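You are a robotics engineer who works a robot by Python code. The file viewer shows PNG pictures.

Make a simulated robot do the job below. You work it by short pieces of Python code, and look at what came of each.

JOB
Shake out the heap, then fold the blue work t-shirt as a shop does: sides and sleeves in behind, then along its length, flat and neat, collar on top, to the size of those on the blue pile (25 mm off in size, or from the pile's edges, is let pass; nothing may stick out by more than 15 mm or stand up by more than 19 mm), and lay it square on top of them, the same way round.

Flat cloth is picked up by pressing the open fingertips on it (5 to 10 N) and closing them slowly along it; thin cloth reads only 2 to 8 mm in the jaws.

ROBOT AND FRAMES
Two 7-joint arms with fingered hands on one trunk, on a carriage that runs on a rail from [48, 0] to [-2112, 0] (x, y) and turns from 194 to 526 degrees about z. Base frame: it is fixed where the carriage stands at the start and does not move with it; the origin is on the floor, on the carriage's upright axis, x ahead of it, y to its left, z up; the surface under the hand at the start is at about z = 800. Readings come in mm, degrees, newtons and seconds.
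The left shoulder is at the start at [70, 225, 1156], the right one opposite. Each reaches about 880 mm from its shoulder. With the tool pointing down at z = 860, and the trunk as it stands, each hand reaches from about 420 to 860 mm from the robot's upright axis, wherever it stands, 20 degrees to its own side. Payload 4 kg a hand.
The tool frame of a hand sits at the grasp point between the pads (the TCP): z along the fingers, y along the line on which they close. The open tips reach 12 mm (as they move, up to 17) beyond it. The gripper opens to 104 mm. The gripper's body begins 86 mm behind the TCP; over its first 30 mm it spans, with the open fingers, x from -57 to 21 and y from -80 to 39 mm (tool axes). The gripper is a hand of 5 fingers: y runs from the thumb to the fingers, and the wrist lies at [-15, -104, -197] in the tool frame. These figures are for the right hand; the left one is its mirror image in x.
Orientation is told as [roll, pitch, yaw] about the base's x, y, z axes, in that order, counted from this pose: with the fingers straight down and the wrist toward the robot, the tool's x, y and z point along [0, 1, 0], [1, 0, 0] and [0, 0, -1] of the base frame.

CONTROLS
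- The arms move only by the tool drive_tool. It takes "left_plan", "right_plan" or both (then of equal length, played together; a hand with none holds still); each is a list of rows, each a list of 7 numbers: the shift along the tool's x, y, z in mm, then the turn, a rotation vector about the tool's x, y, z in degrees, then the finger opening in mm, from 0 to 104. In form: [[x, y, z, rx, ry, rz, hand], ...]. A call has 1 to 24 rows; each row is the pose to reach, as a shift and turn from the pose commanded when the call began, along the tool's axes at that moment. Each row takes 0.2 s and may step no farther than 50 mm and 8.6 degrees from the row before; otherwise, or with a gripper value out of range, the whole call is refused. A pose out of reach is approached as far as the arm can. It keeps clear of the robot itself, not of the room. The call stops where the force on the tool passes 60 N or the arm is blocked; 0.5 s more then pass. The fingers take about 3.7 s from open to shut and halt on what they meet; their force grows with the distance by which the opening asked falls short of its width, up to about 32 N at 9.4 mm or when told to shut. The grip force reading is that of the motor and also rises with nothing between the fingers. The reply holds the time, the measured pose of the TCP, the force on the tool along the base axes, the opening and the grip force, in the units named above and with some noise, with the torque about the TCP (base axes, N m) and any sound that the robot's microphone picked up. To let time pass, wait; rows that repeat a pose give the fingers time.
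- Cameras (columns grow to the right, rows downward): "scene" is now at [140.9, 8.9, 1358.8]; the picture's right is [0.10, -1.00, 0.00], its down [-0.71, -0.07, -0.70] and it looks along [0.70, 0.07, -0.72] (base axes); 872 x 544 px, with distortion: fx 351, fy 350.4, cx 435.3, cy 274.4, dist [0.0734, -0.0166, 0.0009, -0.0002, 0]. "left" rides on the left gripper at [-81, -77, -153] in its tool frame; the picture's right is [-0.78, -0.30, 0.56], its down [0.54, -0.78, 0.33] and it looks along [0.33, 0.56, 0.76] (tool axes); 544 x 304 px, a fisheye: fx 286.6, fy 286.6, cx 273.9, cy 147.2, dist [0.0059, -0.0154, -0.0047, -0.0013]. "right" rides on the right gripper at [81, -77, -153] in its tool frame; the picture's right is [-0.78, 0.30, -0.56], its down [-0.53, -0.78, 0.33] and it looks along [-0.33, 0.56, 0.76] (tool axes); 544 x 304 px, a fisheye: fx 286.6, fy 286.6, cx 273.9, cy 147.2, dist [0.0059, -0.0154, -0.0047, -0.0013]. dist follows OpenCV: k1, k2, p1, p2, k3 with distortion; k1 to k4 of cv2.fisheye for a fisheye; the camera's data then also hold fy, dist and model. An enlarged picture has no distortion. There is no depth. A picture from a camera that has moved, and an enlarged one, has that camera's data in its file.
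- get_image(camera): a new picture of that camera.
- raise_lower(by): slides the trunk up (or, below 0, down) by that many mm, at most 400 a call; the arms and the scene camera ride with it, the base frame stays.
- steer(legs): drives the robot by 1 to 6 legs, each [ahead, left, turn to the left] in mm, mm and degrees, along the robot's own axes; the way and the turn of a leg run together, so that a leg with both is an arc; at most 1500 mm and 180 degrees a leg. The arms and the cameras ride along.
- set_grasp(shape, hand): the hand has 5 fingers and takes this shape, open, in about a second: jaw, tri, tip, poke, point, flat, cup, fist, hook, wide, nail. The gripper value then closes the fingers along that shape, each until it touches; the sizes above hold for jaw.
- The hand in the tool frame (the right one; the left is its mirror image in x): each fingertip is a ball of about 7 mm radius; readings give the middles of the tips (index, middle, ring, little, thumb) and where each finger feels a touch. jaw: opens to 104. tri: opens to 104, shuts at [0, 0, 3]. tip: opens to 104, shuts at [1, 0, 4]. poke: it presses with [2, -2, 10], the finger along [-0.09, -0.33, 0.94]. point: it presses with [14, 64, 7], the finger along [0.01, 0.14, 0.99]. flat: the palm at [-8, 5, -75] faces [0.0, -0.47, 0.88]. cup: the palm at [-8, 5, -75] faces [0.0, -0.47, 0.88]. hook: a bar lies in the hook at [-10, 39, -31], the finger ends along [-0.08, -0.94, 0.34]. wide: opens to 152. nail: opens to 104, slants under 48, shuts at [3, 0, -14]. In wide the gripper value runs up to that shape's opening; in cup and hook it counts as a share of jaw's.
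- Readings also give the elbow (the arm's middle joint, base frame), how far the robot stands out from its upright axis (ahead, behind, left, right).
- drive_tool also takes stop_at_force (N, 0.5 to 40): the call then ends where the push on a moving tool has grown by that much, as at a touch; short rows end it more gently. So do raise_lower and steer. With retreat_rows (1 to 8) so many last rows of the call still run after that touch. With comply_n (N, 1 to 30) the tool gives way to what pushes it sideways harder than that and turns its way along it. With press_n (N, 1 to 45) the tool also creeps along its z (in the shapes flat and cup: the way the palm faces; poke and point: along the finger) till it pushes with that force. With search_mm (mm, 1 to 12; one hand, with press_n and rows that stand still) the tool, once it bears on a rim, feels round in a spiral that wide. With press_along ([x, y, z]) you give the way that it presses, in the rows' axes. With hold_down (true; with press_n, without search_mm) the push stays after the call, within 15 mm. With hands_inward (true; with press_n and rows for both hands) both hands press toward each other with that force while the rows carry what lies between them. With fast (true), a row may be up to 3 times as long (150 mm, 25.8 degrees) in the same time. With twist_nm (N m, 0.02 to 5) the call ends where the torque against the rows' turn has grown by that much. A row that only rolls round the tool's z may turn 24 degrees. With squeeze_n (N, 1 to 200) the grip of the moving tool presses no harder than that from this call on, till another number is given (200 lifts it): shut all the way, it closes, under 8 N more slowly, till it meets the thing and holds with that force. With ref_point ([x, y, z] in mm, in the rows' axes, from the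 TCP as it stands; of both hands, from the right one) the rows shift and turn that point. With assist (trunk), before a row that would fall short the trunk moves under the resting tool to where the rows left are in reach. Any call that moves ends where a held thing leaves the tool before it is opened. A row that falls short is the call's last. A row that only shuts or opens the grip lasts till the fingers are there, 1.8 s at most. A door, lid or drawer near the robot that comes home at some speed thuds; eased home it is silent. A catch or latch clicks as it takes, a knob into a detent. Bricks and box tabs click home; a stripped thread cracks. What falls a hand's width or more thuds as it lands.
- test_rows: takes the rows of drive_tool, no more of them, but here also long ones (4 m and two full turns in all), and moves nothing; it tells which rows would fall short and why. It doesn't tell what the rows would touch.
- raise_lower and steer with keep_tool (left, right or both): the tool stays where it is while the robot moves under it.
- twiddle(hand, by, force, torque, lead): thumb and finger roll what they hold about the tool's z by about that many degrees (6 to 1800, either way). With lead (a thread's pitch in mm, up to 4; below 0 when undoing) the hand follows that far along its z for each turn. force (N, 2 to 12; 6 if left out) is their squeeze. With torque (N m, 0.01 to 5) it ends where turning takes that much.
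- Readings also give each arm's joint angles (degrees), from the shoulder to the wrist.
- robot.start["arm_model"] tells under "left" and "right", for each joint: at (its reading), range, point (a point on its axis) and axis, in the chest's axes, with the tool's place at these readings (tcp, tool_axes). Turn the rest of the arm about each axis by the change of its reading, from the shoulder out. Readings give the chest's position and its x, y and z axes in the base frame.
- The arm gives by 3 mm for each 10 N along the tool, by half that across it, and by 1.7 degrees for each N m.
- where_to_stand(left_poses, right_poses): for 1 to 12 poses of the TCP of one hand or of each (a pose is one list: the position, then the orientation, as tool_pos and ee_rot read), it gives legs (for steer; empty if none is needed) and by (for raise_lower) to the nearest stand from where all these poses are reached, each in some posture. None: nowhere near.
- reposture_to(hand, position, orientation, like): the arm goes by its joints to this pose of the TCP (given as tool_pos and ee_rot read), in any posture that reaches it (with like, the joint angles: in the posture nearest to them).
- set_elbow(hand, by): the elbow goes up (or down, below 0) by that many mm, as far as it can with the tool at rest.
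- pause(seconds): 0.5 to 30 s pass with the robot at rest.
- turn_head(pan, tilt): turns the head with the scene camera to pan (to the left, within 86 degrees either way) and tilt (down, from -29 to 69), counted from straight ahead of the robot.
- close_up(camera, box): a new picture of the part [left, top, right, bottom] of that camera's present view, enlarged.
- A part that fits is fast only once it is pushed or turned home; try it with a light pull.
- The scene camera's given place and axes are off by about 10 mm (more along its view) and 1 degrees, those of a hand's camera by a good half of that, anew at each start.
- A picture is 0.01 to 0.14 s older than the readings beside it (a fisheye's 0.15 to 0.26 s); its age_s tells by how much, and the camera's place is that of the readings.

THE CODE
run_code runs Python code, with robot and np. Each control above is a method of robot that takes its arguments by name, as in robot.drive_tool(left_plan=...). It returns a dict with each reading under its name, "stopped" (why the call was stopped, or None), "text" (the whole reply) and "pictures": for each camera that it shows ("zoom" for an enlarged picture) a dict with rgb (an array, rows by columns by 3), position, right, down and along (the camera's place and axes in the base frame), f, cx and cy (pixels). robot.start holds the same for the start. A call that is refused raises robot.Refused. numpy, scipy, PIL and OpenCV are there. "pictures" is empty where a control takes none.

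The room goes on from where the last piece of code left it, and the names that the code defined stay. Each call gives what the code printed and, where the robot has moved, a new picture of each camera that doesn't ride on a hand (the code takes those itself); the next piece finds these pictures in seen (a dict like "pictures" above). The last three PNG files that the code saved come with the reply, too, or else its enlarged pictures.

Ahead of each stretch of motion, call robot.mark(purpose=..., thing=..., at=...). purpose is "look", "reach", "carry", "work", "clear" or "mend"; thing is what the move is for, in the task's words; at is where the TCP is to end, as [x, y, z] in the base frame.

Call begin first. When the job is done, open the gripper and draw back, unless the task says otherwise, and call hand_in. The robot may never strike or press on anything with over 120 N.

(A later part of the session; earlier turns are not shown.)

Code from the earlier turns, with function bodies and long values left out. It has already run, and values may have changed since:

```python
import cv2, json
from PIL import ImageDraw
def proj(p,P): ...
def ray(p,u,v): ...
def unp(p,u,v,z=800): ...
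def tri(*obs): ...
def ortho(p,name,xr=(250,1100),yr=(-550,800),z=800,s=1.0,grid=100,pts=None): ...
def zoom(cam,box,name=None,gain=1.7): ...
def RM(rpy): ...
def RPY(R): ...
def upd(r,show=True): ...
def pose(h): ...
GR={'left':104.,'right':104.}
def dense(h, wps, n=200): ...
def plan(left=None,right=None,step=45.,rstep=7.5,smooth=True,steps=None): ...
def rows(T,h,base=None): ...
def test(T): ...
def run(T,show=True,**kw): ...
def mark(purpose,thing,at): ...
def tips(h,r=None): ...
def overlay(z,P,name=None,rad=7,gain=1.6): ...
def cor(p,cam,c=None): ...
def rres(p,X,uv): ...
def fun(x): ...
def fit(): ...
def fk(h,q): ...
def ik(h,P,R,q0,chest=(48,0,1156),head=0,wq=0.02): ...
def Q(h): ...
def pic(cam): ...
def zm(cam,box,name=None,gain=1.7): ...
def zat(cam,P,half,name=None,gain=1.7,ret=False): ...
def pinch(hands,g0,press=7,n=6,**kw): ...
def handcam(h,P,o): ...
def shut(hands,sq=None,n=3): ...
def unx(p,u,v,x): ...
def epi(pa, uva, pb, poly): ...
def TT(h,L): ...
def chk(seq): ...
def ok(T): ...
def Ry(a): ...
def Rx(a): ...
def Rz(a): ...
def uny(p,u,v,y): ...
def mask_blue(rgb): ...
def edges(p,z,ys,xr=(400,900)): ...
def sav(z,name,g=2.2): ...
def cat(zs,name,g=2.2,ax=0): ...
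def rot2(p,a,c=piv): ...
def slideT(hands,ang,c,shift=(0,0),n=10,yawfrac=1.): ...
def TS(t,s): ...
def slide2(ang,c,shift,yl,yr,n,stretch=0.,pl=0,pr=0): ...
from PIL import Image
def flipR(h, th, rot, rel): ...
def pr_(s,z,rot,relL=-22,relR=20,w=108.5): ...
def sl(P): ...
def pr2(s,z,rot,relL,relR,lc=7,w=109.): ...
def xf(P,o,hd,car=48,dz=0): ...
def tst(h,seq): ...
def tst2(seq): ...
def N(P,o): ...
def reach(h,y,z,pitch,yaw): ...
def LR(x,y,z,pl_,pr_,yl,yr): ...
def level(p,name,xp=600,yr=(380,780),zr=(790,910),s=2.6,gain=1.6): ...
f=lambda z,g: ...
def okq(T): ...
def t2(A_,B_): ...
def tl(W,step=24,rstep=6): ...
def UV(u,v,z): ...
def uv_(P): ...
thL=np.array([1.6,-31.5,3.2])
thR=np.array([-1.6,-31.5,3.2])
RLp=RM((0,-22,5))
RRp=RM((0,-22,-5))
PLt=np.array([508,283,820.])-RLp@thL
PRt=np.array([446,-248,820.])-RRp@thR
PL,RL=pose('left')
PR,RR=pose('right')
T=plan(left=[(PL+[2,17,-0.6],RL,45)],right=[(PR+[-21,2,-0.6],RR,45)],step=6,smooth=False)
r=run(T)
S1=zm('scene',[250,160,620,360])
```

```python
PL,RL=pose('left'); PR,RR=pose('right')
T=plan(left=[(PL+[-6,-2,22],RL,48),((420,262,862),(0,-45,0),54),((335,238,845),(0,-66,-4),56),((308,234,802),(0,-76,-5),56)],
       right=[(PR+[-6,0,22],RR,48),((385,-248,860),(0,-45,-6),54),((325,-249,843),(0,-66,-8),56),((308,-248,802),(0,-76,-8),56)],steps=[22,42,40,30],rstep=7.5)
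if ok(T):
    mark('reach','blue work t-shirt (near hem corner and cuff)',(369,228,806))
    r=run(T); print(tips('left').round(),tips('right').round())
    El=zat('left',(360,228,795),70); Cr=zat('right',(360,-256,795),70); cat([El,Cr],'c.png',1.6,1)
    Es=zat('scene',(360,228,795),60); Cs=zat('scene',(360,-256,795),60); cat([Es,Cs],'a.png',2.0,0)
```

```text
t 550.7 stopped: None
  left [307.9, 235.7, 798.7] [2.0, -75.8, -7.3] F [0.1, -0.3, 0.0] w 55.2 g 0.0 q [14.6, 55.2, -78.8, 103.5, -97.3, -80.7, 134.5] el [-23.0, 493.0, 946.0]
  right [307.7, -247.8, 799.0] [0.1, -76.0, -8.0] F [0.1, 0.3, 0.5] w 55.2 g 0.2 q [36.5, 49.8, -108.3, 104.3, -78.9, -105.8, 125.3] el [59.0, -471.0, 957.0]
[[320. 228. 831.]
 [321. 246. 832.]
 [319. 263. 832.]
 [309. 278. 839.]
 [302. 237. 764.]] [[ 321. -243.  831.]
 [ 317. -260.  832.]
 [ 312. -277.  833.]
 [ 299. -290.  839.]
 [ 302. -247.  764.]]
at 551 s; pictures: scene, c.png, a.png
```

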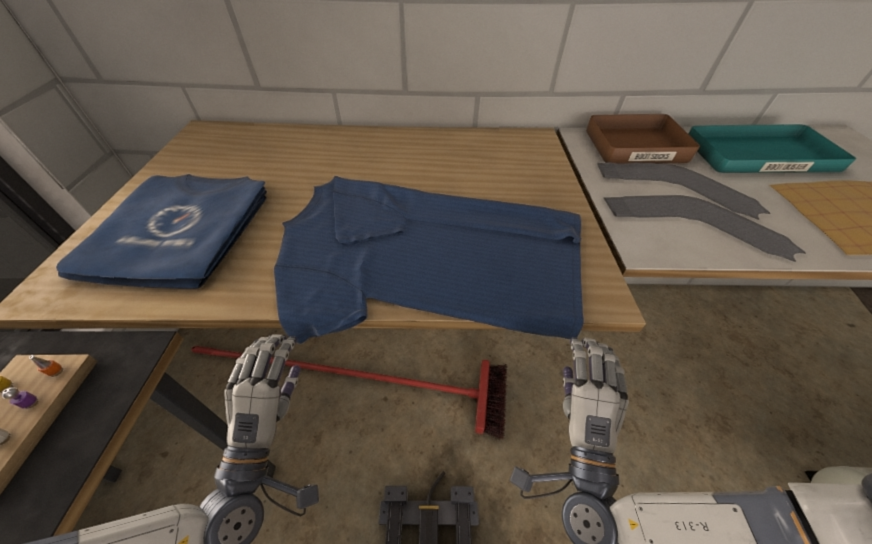

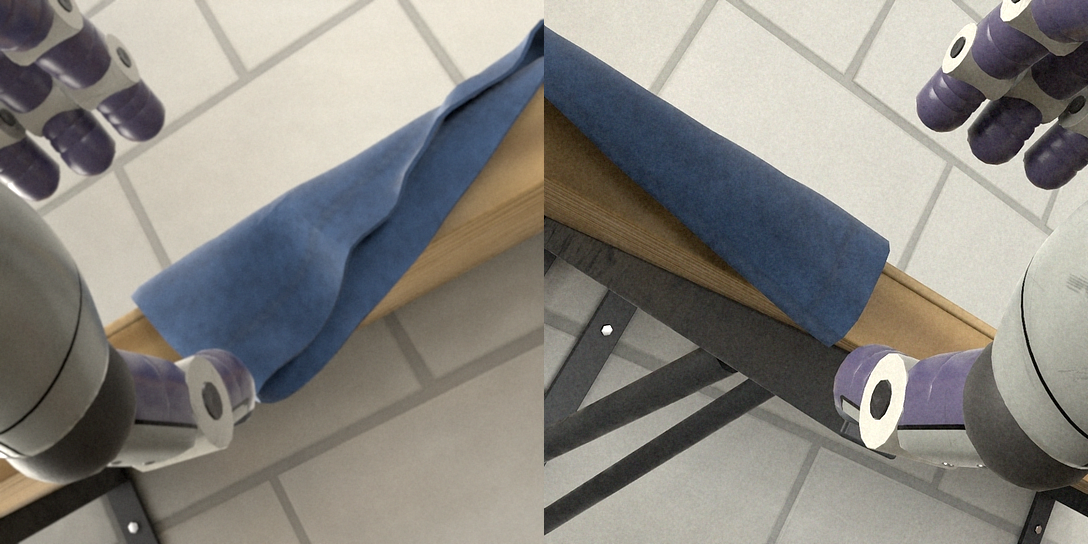

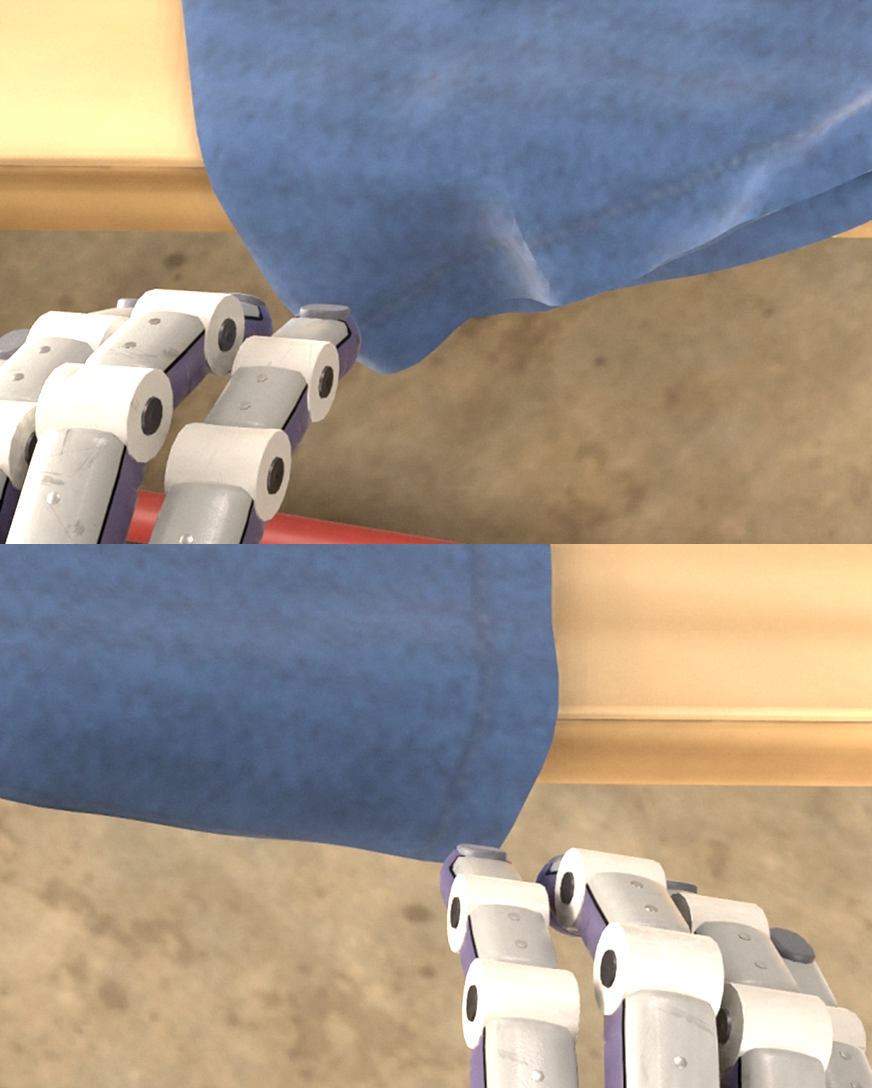

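```python
print('cuff',tri((El,262,402),(Es,385,372)),'bump',tri((El,350,245),(Es,552,304)))
print('hem',tri((Cr,290,347),(Cs,490,322)),'hem edge',tri((Cr,345,245),(Cs,557,160)))
Sa=zm('scene',[260,160,440,350]); Sb=zm('scene',[420,180,600,350])
A=ortho(Sa,None,xr=(320,900),yr=(0,400),z=805,s=1.5,grid=50); B=ortho(Sb,None,xr=(320,900),yr=(-400,0),z=805,s=1.5,grid=50)
Image.fromarray(np.hstack([np.array(A),np.array(B)])).save('o.png')
```

```text
cuff (array([359.02, 246.89, 757.54]), [0.5, 0.5]) bump (array([360.37, 204.98, 782.55]), [1.5, 1.5])
hem (array([ 363.64, -274.22,  770.58]), [0.5, 0.5]) hem edge (array([ 378.57, -282.99,  806.93]), [1.7, 1.7])
at 551 s; pictures: o.png
```

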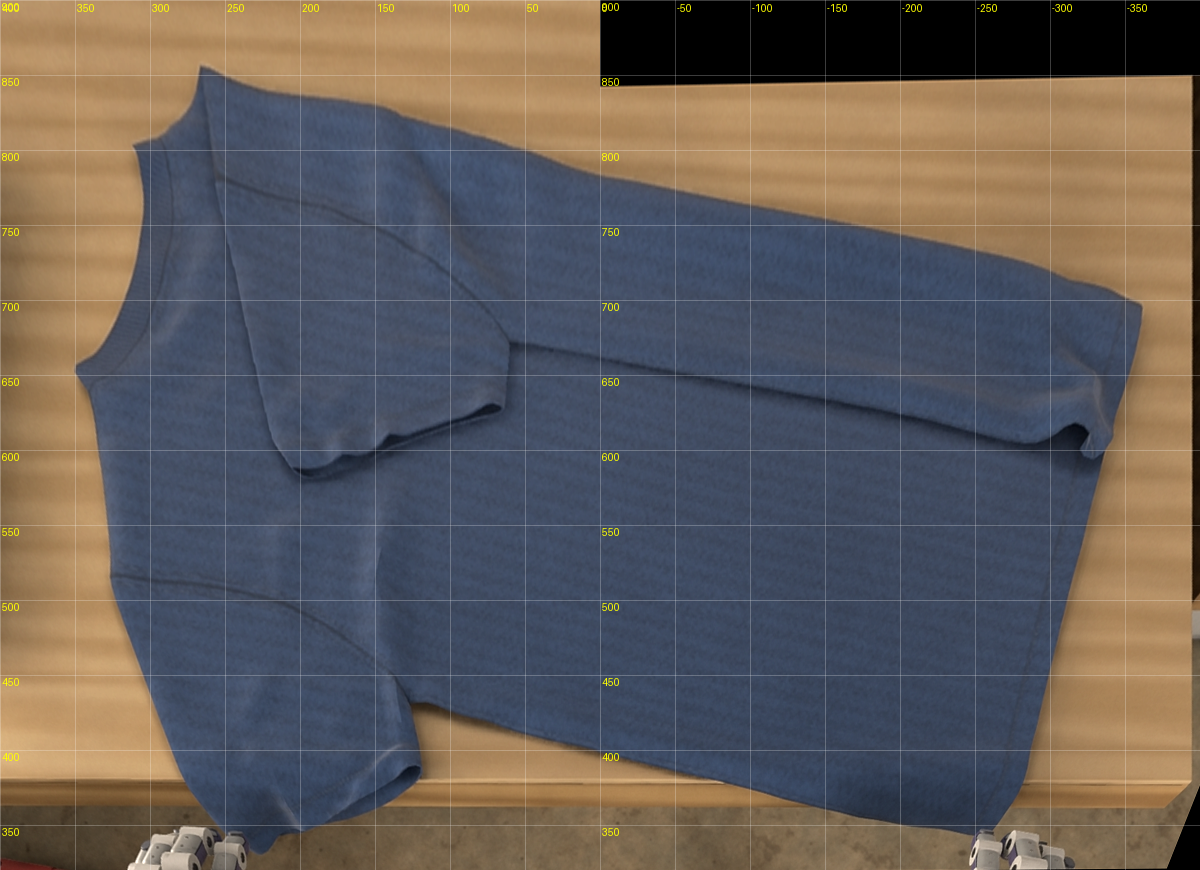

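```python
T=plan(left=[((335,238,784),(0,-80,-5),64),((374,238,784),None,64),((370,238,798),None,56),((364,238,805),None,44)],
       right=[((335,-252,791),(0,-80,-8),58),((373,-256,791),None,58),((371,-256,800),None,52),((368,-256,806),None,44)],steps=[24,20,14,10],smooth=False)
if ok(T):
    r=run(T,False)
    if not r['stopped']:
        r=shut(['left','right'],22,3)
    El=zat('left',(360,238,800),70); Cr=zat('right',(360,-256,800),70); cat([El,Cr],'c.png',1.6,1)
    Es=zat('scene',(365,228,800),60); Cs=zat('scene',(365,-246,800),60); cat([Es,Cs],'a.png',2.0,0)
```

```text
t 555.5 stopped: None
  left [363.9, 238.6, 804.8] [-0.9, -79.9, -4.1] F [0.1, 0.0, 0.1] w 0.0 g 21.9 q [19.4, 50.5, -76.0, 95.2, -97.4, -78.4, 139.3] el [2.0, 476.0, 932.0]
  right [368.1, -256.0, 806.2] [-0.3, -80.0, -7.7] F [-0.7, 0.6, 1.5] w 0.0 g 22.3 q [34.5, 48.1, -97.0, 95.8, -80.3, -97.4, 129.2] el [60.0, -464.0, 948.0]
at 556 s; pictures: scene, c.png, a.png
```

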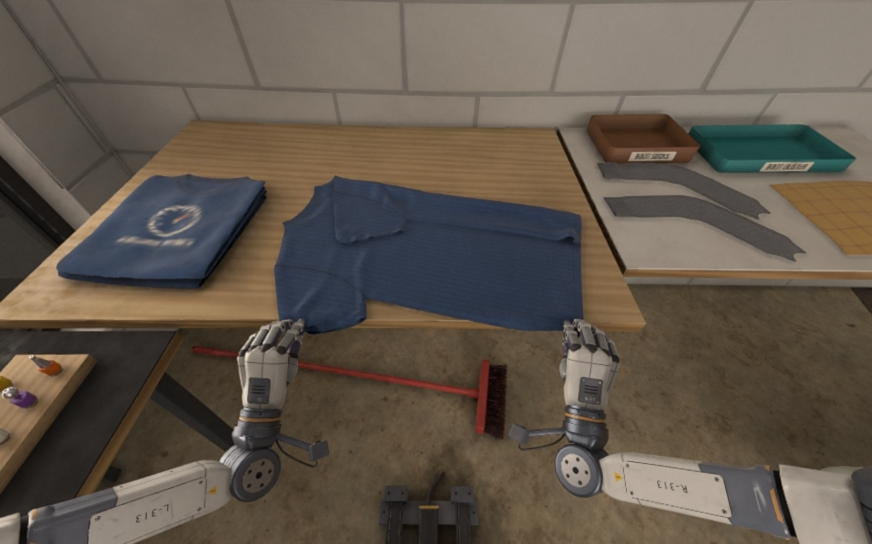

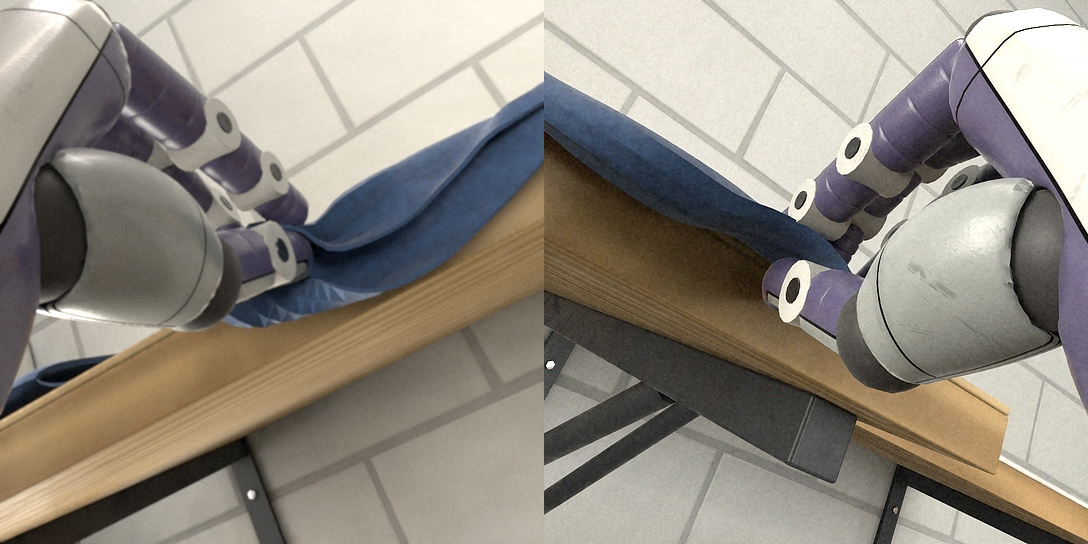

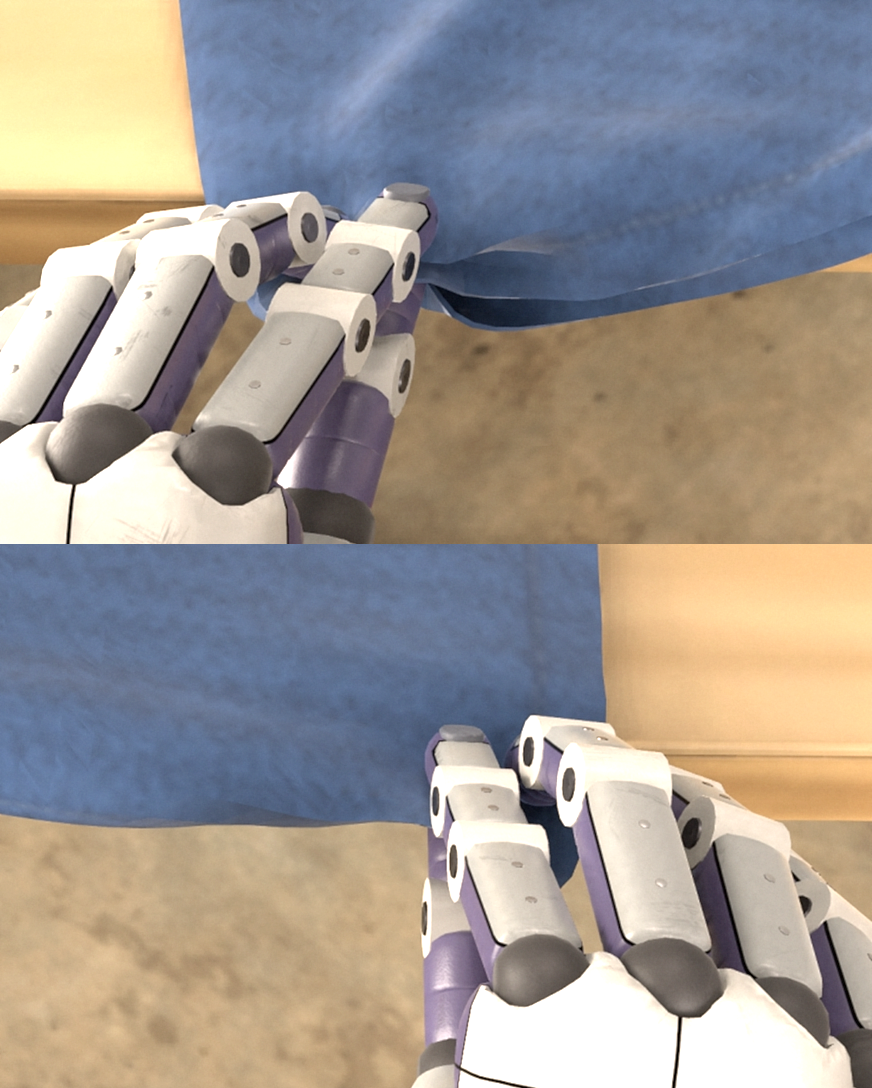

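```python
th1=13.5; O1=np.array([340.,-274.]); ev=np.array([np.cos(np.radians(th1)),-np.sin(np.radians(th1))]); eu=np.array([-ev[1],ev[0]])
print(uv_(pose('left')[0]),uv_(pose('right')[0]))
uL,uR=503.,24.
T=plan(left=[(UV(uL,-88,860),(0,-66,-5),0),(UV(uL,-45,938),(0,-38,-6),0)],right=[(UV(uR,26,828),(0,-62,-8),0),(UV(uR,38,852),(0,-34,-9),0)],step=28,rstep=6)
mark('work','blue work t-shirt (fold the near side and sleeve in)',UV(uL,290,832))
if ok(T):
    r=run(T,False)
    if not r['stopped']:
        r=upd(robot.steer(legs=[[122,3,-3]])); print(r['robot x, y, heading'],uv_(pose('left')[0]),uv_(pose('right')[0]))
        LW=[(UV(uL,190,950),(0,-14,-10),0),(UV(uL,262,885),(0,3,-11),0),(UV(uL,284,838),(0,12,-11),0)]
        RW=[(UV(uR,155,853),(0,-12,-13),0),(UV(uR,163,845),(0,4,-13),0),(UV(uR,166,832),(0,14,-13),0)]
        print([round(np.linalg.norm(np.array(a[0])-np.array(b[0]))) for a,b in zip(LW,RW)])
        T=plan(left=LW,right=RW,steps=[30,26,18],rstep=6)
        if not r['stopped'] and ok(T): r=run(T)
    S1=pic('scene'); ortho(S1,'o.png',xr=(330,950),yr=(-450,480),z=805,s=1.2,grid=50,pts=[UV(u,107,0) for u in range(0,700,100)])
    El=zat('left',pose('left')[0]+[-20,-10,-15],100); Cr=zat('right',pose('right')[0]+[-30,0,-15],100); cat([El,Cr],'c.png',1.8,1)
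```

```text
[504.  -96.4] [24.1 23.1]
t 559.9 stopped: None
  left [547.5, 197.5, 938.6] [0.1, -38.1, -8.9] F [0.2, -0.2, -0.1] w 0.0 g 22.1 q [47.0, 66.3, -66.4, 129.8, -6.2, -55.0, 82.0] el [188.0, 520.0, 1050.0]
  right [492.2, -286.1, 852.1] [-0.3, -34.1, -11.6] F [-0.2, 0.0, 0.0] w 0.0 g 22.2 q [51.1, 64.4, -86.8, 128.0, -17.6, -73.1, 99.2] el [151.0, -531.0, 1046.0]
[-23.3, -0.6, -2.3] [506.9  91.7] [ 23.8 150.8]
[490, 491, 493]
t 563.7 stopped: None
  left [734.4, 149.1, 837.3] [0.2, 12.1, -11.1] F [-0.2, -0.3, -0.3] w 0.0 g 21.9 q [74.8, 17.7, -71.6, 42.1, 63.7, -64.1, 15.4] el [380.0, 292.0, 1069.0]
  right [506.8, -289.4, 831.4] [-0.3, 14.0, -12.9] F [0.1, -0.5, 0.1] w 0.0 g 22.2 q [68.8, 56.1, -80.2, 105.3, 56.1, -74.3, 62.6] el [217.0, -508.0, 1078.0]
at 564 s; pictures: scene, o.png, c.png
```

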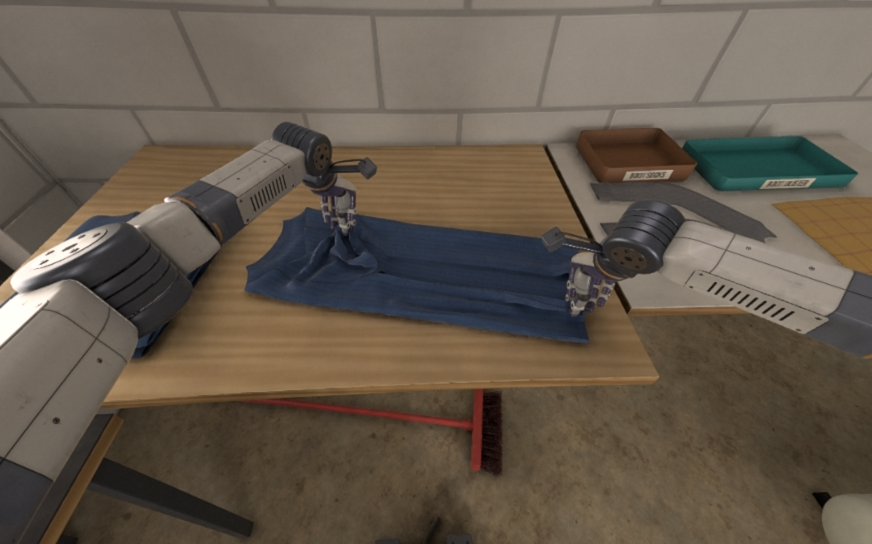

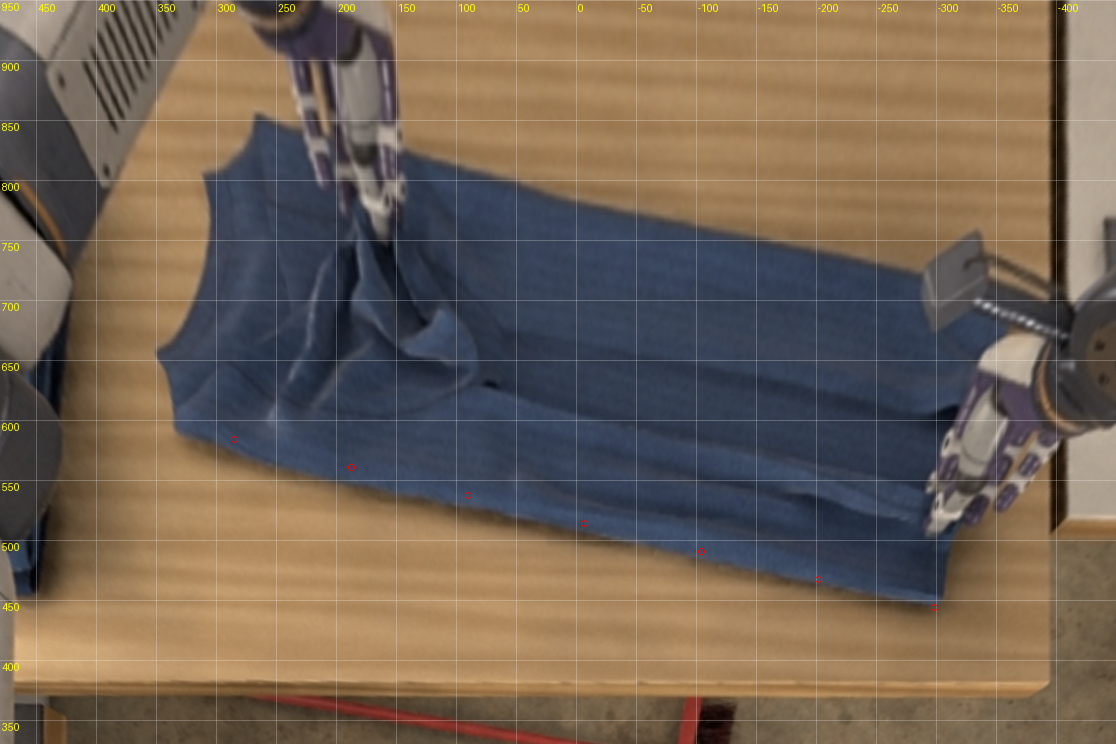

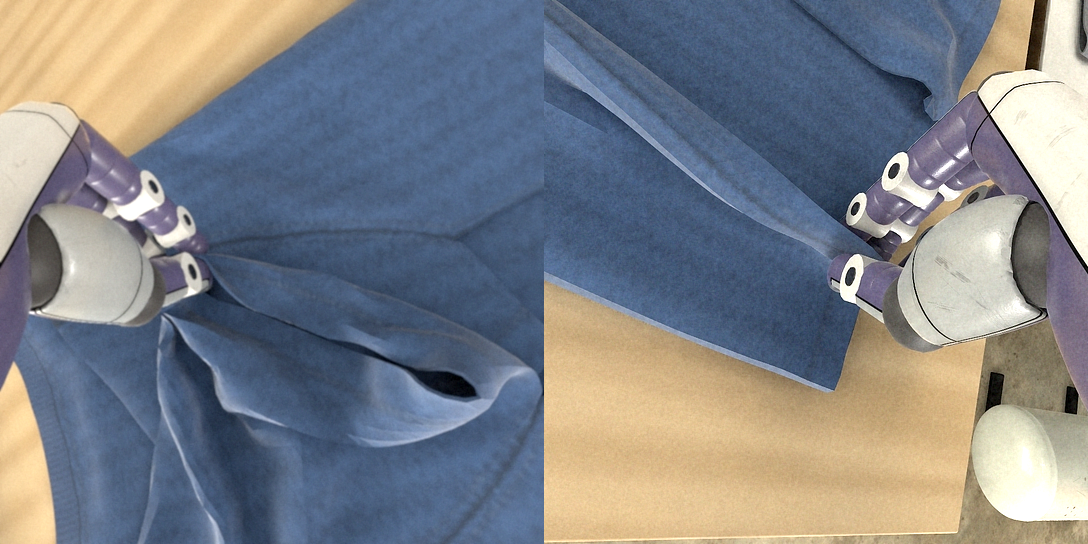

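```python
Za=zat('scene',(680,180,815),110,'a.png',2.0); Zb=zat('scene',(520,-220,815),110,'b.png',2.0)
Zl=zm('left',[40,40,400,304],'c.png',1.7)
```

```text
at 564 s; pictures: a.png, b.png, c.png
```

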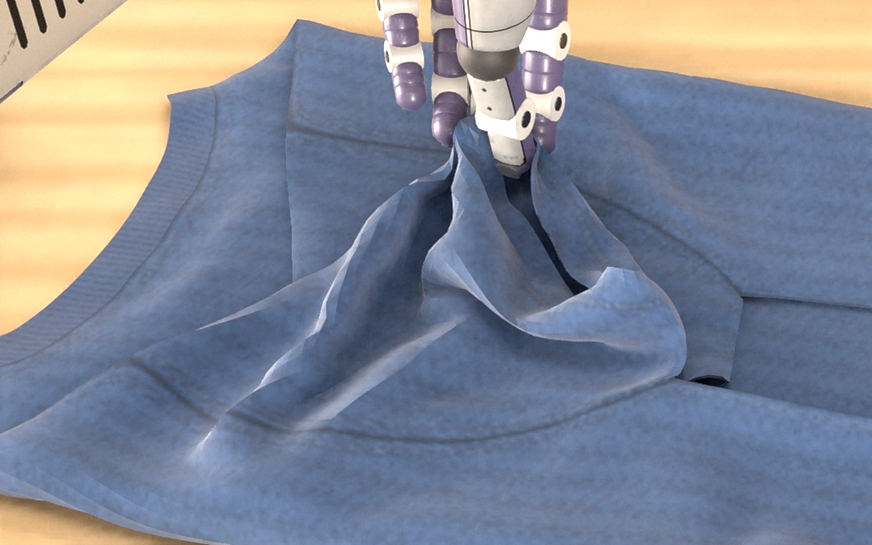

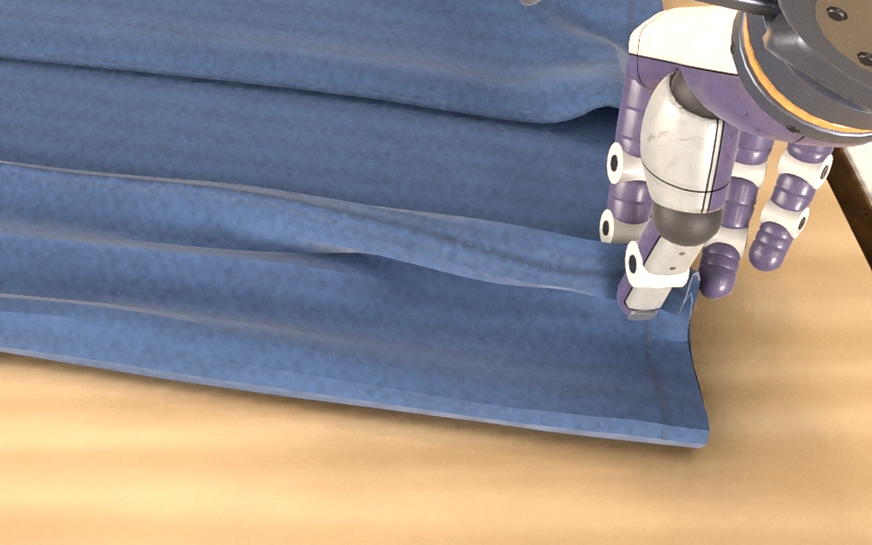

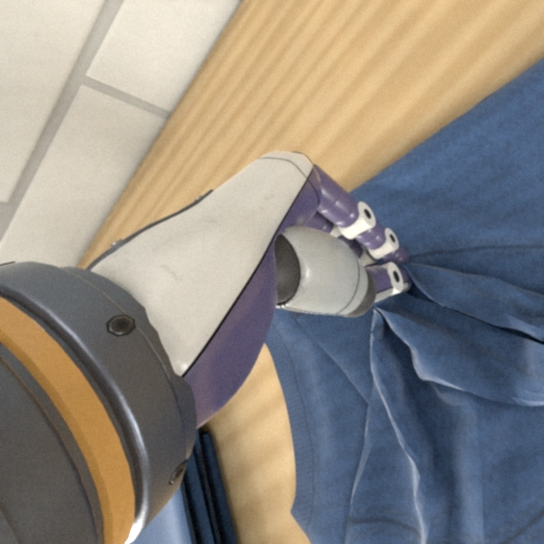

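```python
T=plan(left=[(UV(uL+2,297,836),(0,12,-11),0)],right=[(UV(uR,168,827),(0,14,-13),0)],step=8,smooth=False)
if ok(T):
    r=run(T,False)
    mark('clear','blue work t-shirt (let the near side go)',UV(uL,350,880))
    r=robot.drive_tool(left_plan=[[0,0,0,0,0,0,22.]],right_plan=[[0,0,0,0,0,0,22.]]); upd(r,False); GR.update(left=22.,right=22.)
    T=plan(left=[(UV(uL+2,322,833),(0,3,-11),22),(UV(uL+2,362,834),(0,-6,-11),22),(UV(uL,366,880),(0,-8,-11),30)],
           right=[(UV(uR+4,195,825),(0,3,-13),22),(UV(uR+10,240,826),(0,-6,-13),22),(UV(uR+12,244,875),(0,-8,-13),30)],steps=[13,14,25],rstep=6)
    if ok(T): r=run(T)
    Za=zat('scene',(690,170,815),110,'a.png',2.0); Zb=zat('scene',(540,-220,815),120,'b.png',2.0)
    El=zat('left',(700,165,815),100); Cr=zat('right',(540,-270,810),110); cat([El,Cr],'c.png',1.8,1)
```

```text
t 568.3 stopped: None
  left [814.3, 129.9, 880.6] [0.3, -7.9, -10.9] F [-0.2, -0.5, -0.2] w 28.3 g 0.1 q [77.0, 14.4, -72.2, 35.8, 59.0, -44.3, 16.7] el [386.0, 273.0, 1079.0]
  right [586.0, -295.7, 874.8] [0.1, -8.2, -12.8] F [0.0, 0.1, -0.2] w 28.3 g 0.0 q [69.5, 54.7, -79.7, 105.4, 34.9, -66.8, 70.3] el [224.0, -503.0, 1078.0]
at 568 s; pictures: scene, a.png, b.png, c.png
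```

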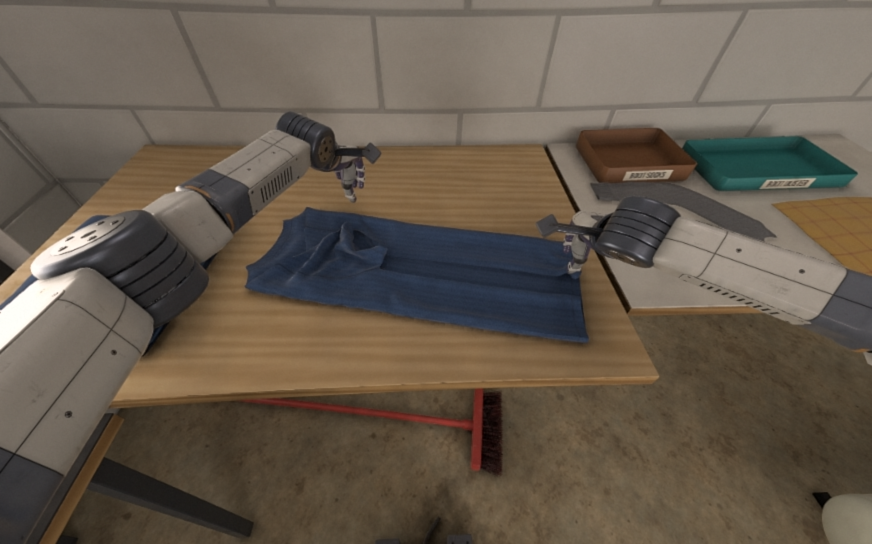

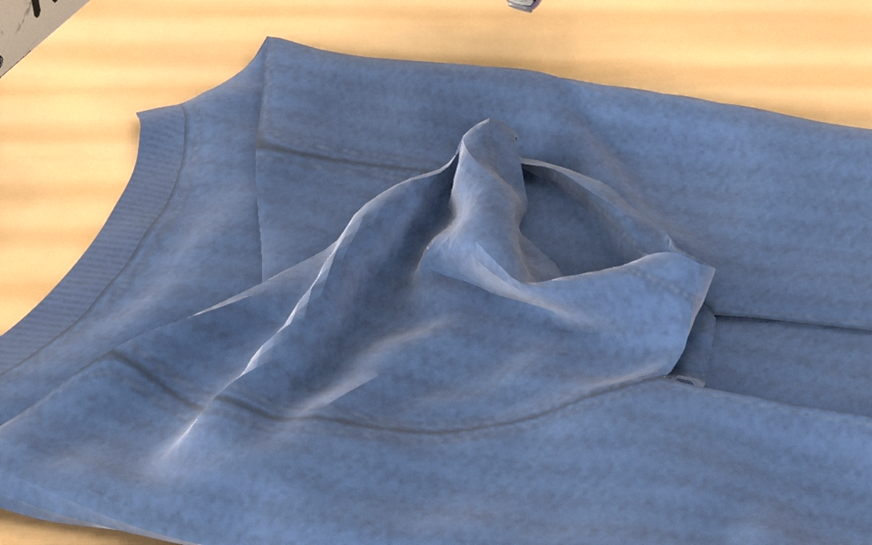

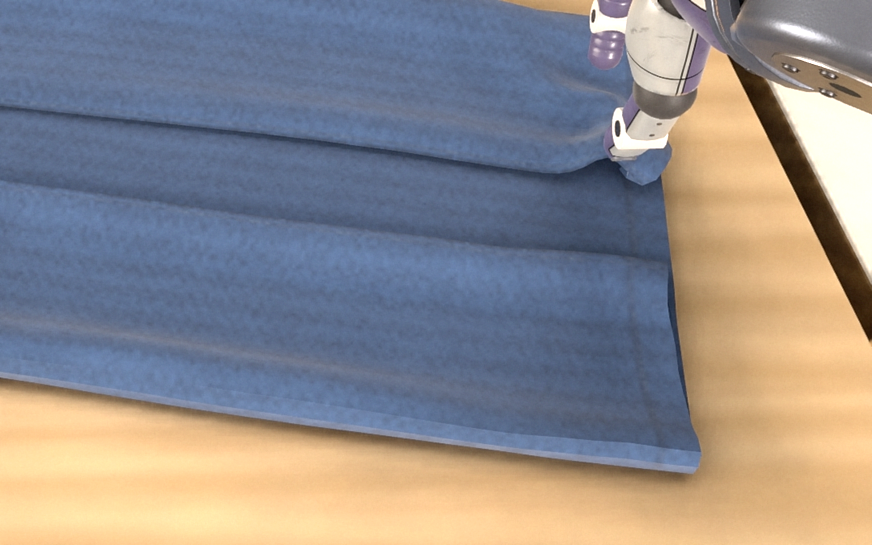

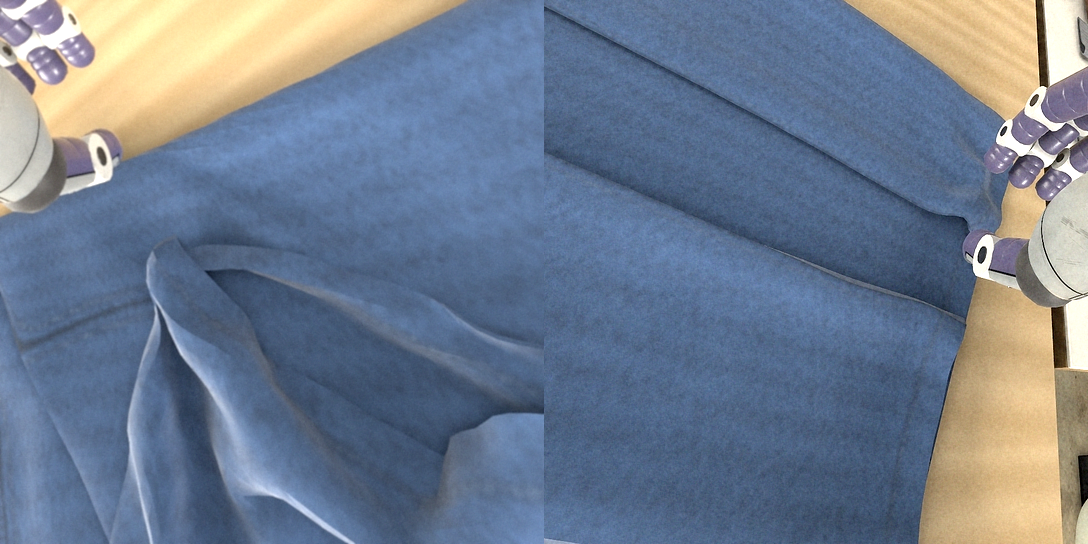

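```python
El2=zm('left',[230,120,460,304],'c.png',1.7)
Zs=zat('scene',(700,160,820),75,'a.png',2.0)
for nm,a_,b_ in [('corner',(490,120),(178,240)),('elbow',(425,262),(240,497)),('ridge',(355,215),(130,420)),('back edge',(527,160),(205,248)),('seam far',(258,146),(20,350))]:
    X,e=tri((Za,*a_),(El,*b_)); print(nm,X.round(),uv_(X),e)
```

```text
corner [766. 149. 825.] [510.4 315.7] [5.6, 5.6]
elbow [691. 171. 820.] [514.5 237.3] [0.3, 0.3]
ridge [724. 204. 815.] [554.8 262.1] [0.2, 0.2]
back edge [761. 140. 810.] [500.8 312.5] [1.1, 1.1]
seam far [773. 253. 811.] [613.9 298. ] [0.8, 0.8]
at 568 s; pictures: c.png, a.png
```

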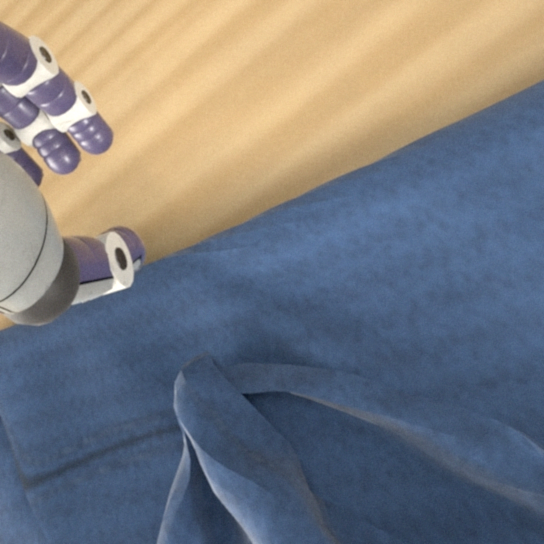

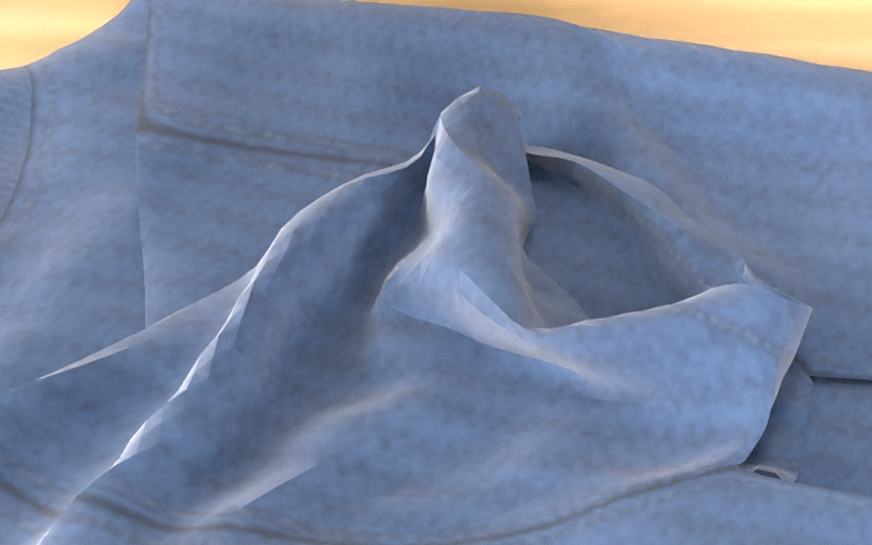

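```python
off=np.array([18.4,-2.8,0]); o=(0,0,-45)
A=UV(538,233,825)-off; B=UV(438,307,824.5)-off
T=plan(left=[(A+[8,6,42],(0,0,-42),14),(A,o,14),(B,o,14),(B+[6,-14,45],o,14)],steps=[38,15,12,24],rstep=7)
# keep the stroke level
T['left']=[(p,R,g) for p,R,g in T['left']]
if ok(T):
    mark('mend','blue work t-shirt (stroke the turned-up cuff flat)',B)
    r=run(T)
    Zs=zat('scene',(700,160,820),95,'a.png',2.0); El2=zat('left',(700,160,815),100,'c.png',1.7)
```

```text
t 573.1 stopped: None
  left [727.9, 68.7, 869.7] [0.0, -0.1, -44.8] F [0.0, -0.5, -0.4] w 13.4 g 0.0 q [74.2, 18.7, -69.3, 49.2, 79.2, -55.9, -17.8] el [378.0, 298.0, 1065.0]
  right [586.0, -295.5, 874.8] [0.0, -8.1, -12.8] F [0.3, 0.1, 0.5] w 28.3 g 0.0 q [69.7, 54.7, -79.7, 105.4, 35.2, -67.0, 70.2] el [224.0, -503.0, 1077.0]
at 573 s; pictures: scene, a.png, c.png
```

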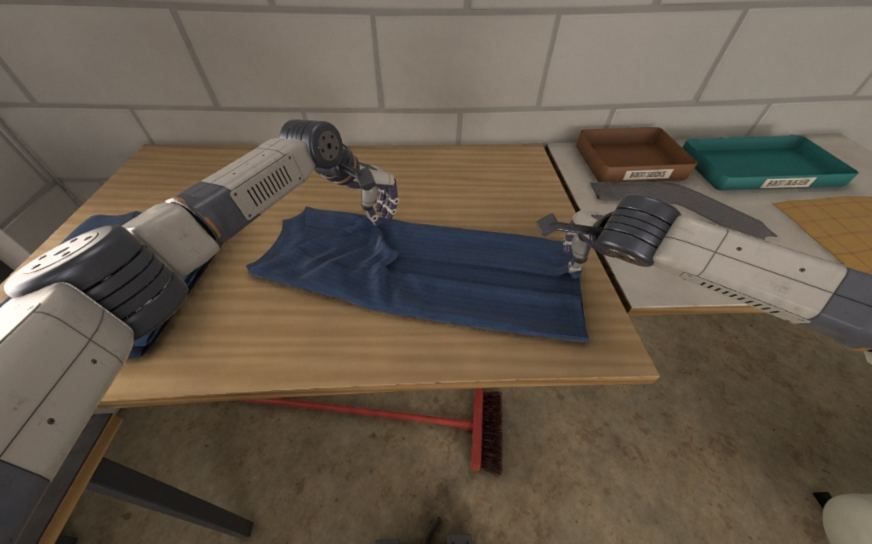

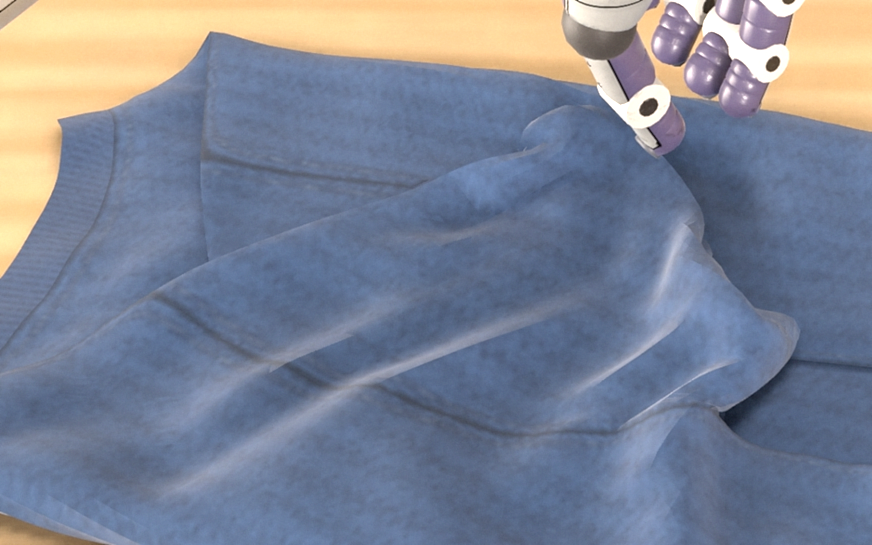

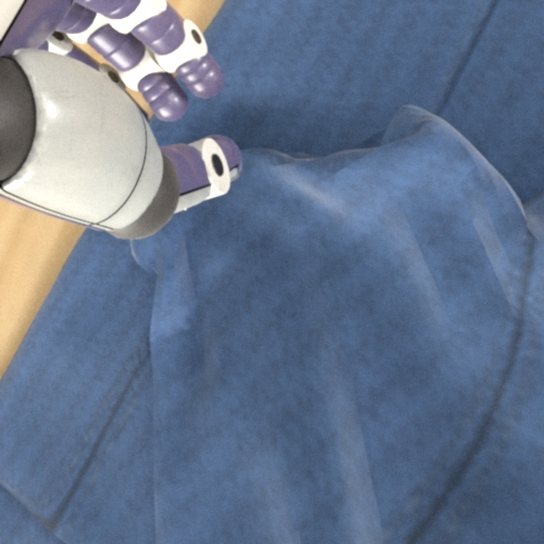

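```python
def uvortho(p,name,ur=(-30,720),vr=(40,420),z=806,s=1.5,gain=1.7):
    us=np.arange(ur[1],ur[0],-1/s); vs=np.arange(vr[1],vr[0],-1/s)
    V,U=np.meshgrid(vs,us,indexing='ij'); P=O1+U[...,None]*eu+V[...,None]*ev
    uv=proj(p,np.concatenate([P,np.full(U.shape+(1,),z)],-1)).astype(np.float32)
    im=np.clip(cv2.remap(p['rgb'],uv[...,0],uv[...,1],cv2.INTER_CUBIC).astype(float)*gain,0,255).astype(np.uint8)
    I=Image.fromarray(im); D=ImageDraw.Draw(I,'RGBA')
    for v in range(int(np.ceil(vr[0]/50))*50,vr[1],50): r=(vr[1]-v)*s; D.line([(0,r),(I.width,r)],fill=(255,255,255,60)); D.text((2,r+1),str(v),fill=(255,0,0,255))
    for u in range(int(np.ceil(ur[0]/50))*50,ur[1],50): c=(ur[1]-u)*s; D.line([(c,0),(c,I.height)],fill=(255,255,255,60)); D.text((c+2,2),str(u),fill=(255,0,0,255))
    if name: I.save(name)
    return I
S1=zm('scene',[230,150,610,388]); uvortho(S1,'o.png')
Zb=zat('scene',(620,130,815),120,'b.png',2.0)
```

```text
at 573 s; pictures: o.png, b.png
```

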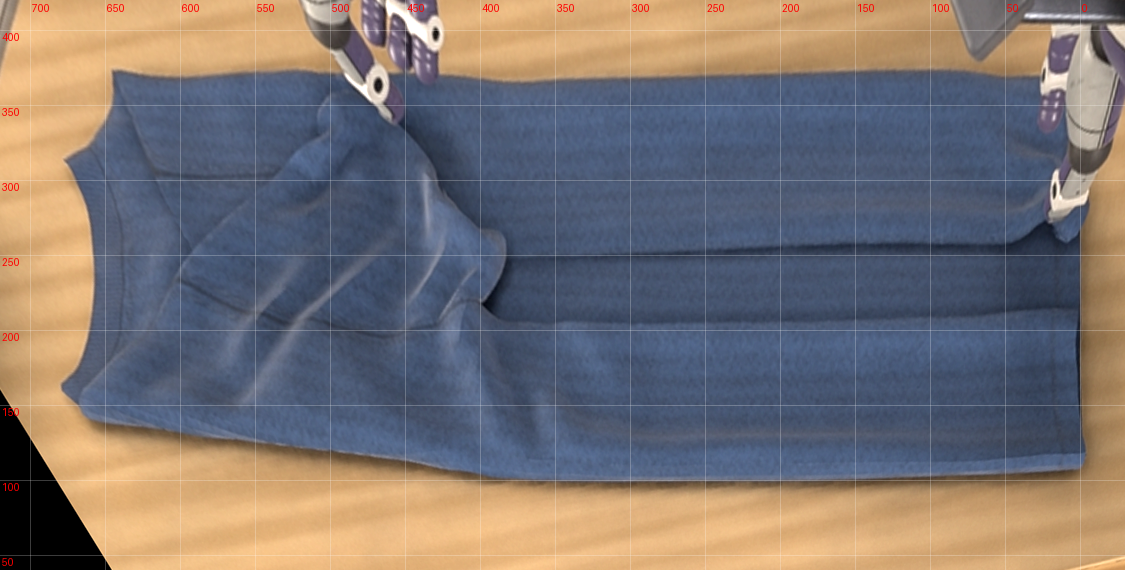

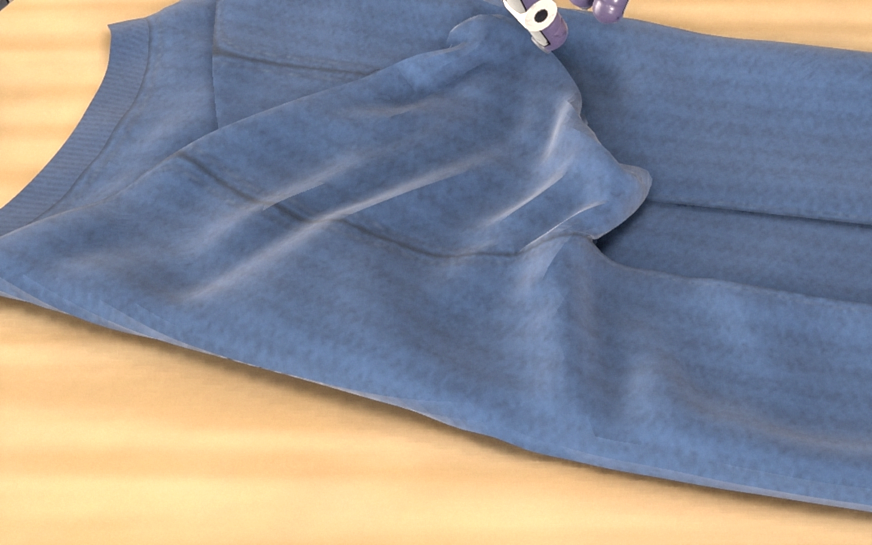

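```python
def spread(F,Tb,z,pitch=2.):
    F=UV(*F,z); Tb=UV(*Tb,z); d=F-Tb; w=np.linalg.norm(d)-17.; yaw=np.degrees(np.arctan2(d[1],d[0]))
    return ((F+Tb)/2,RM((0,pitch,yaw)),float(min(w,104)))
F_=(617,255); s0=spread(F_,(606,192),822); print(s0[0].round(),RPY(s0[1]),s0[2])
T=plan(left=[(s0[0]+[0,-25,40],(0,0,-15),s0[2]),(s0[0]+[0,0,12],s0[1],s0[2]),s0],steps=[35,20,12],rstep=7)
Tsp=[spread(F_,np.array([606,192])*(1-s)+np.array([622,135])*s,822) for s in np.linspace(0,1,12)[1:]]
if ok(T) and ok({'left':Tsp}):
    mark('mend','blue work t-shirt (roll the shoulder fold back out)',Tsp[-1][0]-[0,0,8])
    run(T,False)
    r=upd(robot.drive_tool(left_plan=[[0,0,0,0,0,0,s0[2]]]*8,press_n=4.)); tp=tips('left'); print([ (uv_(t).tolist(),round(t[2],1)) for t in tp]); print([k for k in r if 'touch' in k],[r[k] for k in r if 'touch' in k])
    Zb=zat('scene',(690,270,815),90,'b.png',2.0)
```

```text
[700. 268. 822.] [ 0.   2.  -3.6] 46.953107821277804
t 577.1 stopped: None
  left [700.7, 268.2, 814.6] [-0.2, 1.9, -3.8] F [-0.2, 0.3, 4.0] w 46.8 g 0.1 q [67.2, 41.6, -73.6, 68.4, 57.2, -53.2, 30.4] el [314.0, 422.0, 1050.0]
  right [585.5, -295.7, 875.0] [0.0, -8.2, -12.8] F [0.4, 0.2, 0.0] w 28.3 g 0.0 q [69.6, 54.7, -79.7, 105.4, 35.1, -66.9, 70.2] el [224.0, -503.0, 1077.0]
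[([610.4, 254.2], np.float64(809.1)), ([627.5, 252.4], np.float64(809.1)), ([644.6, 250.5], np.float64(812.2)), ([659.1, 250.7], np.float64(825.7)), ([606.0, 192.4], np.float64(812.4))]
[] []
at 577 s; pictures: scene, b.png
```

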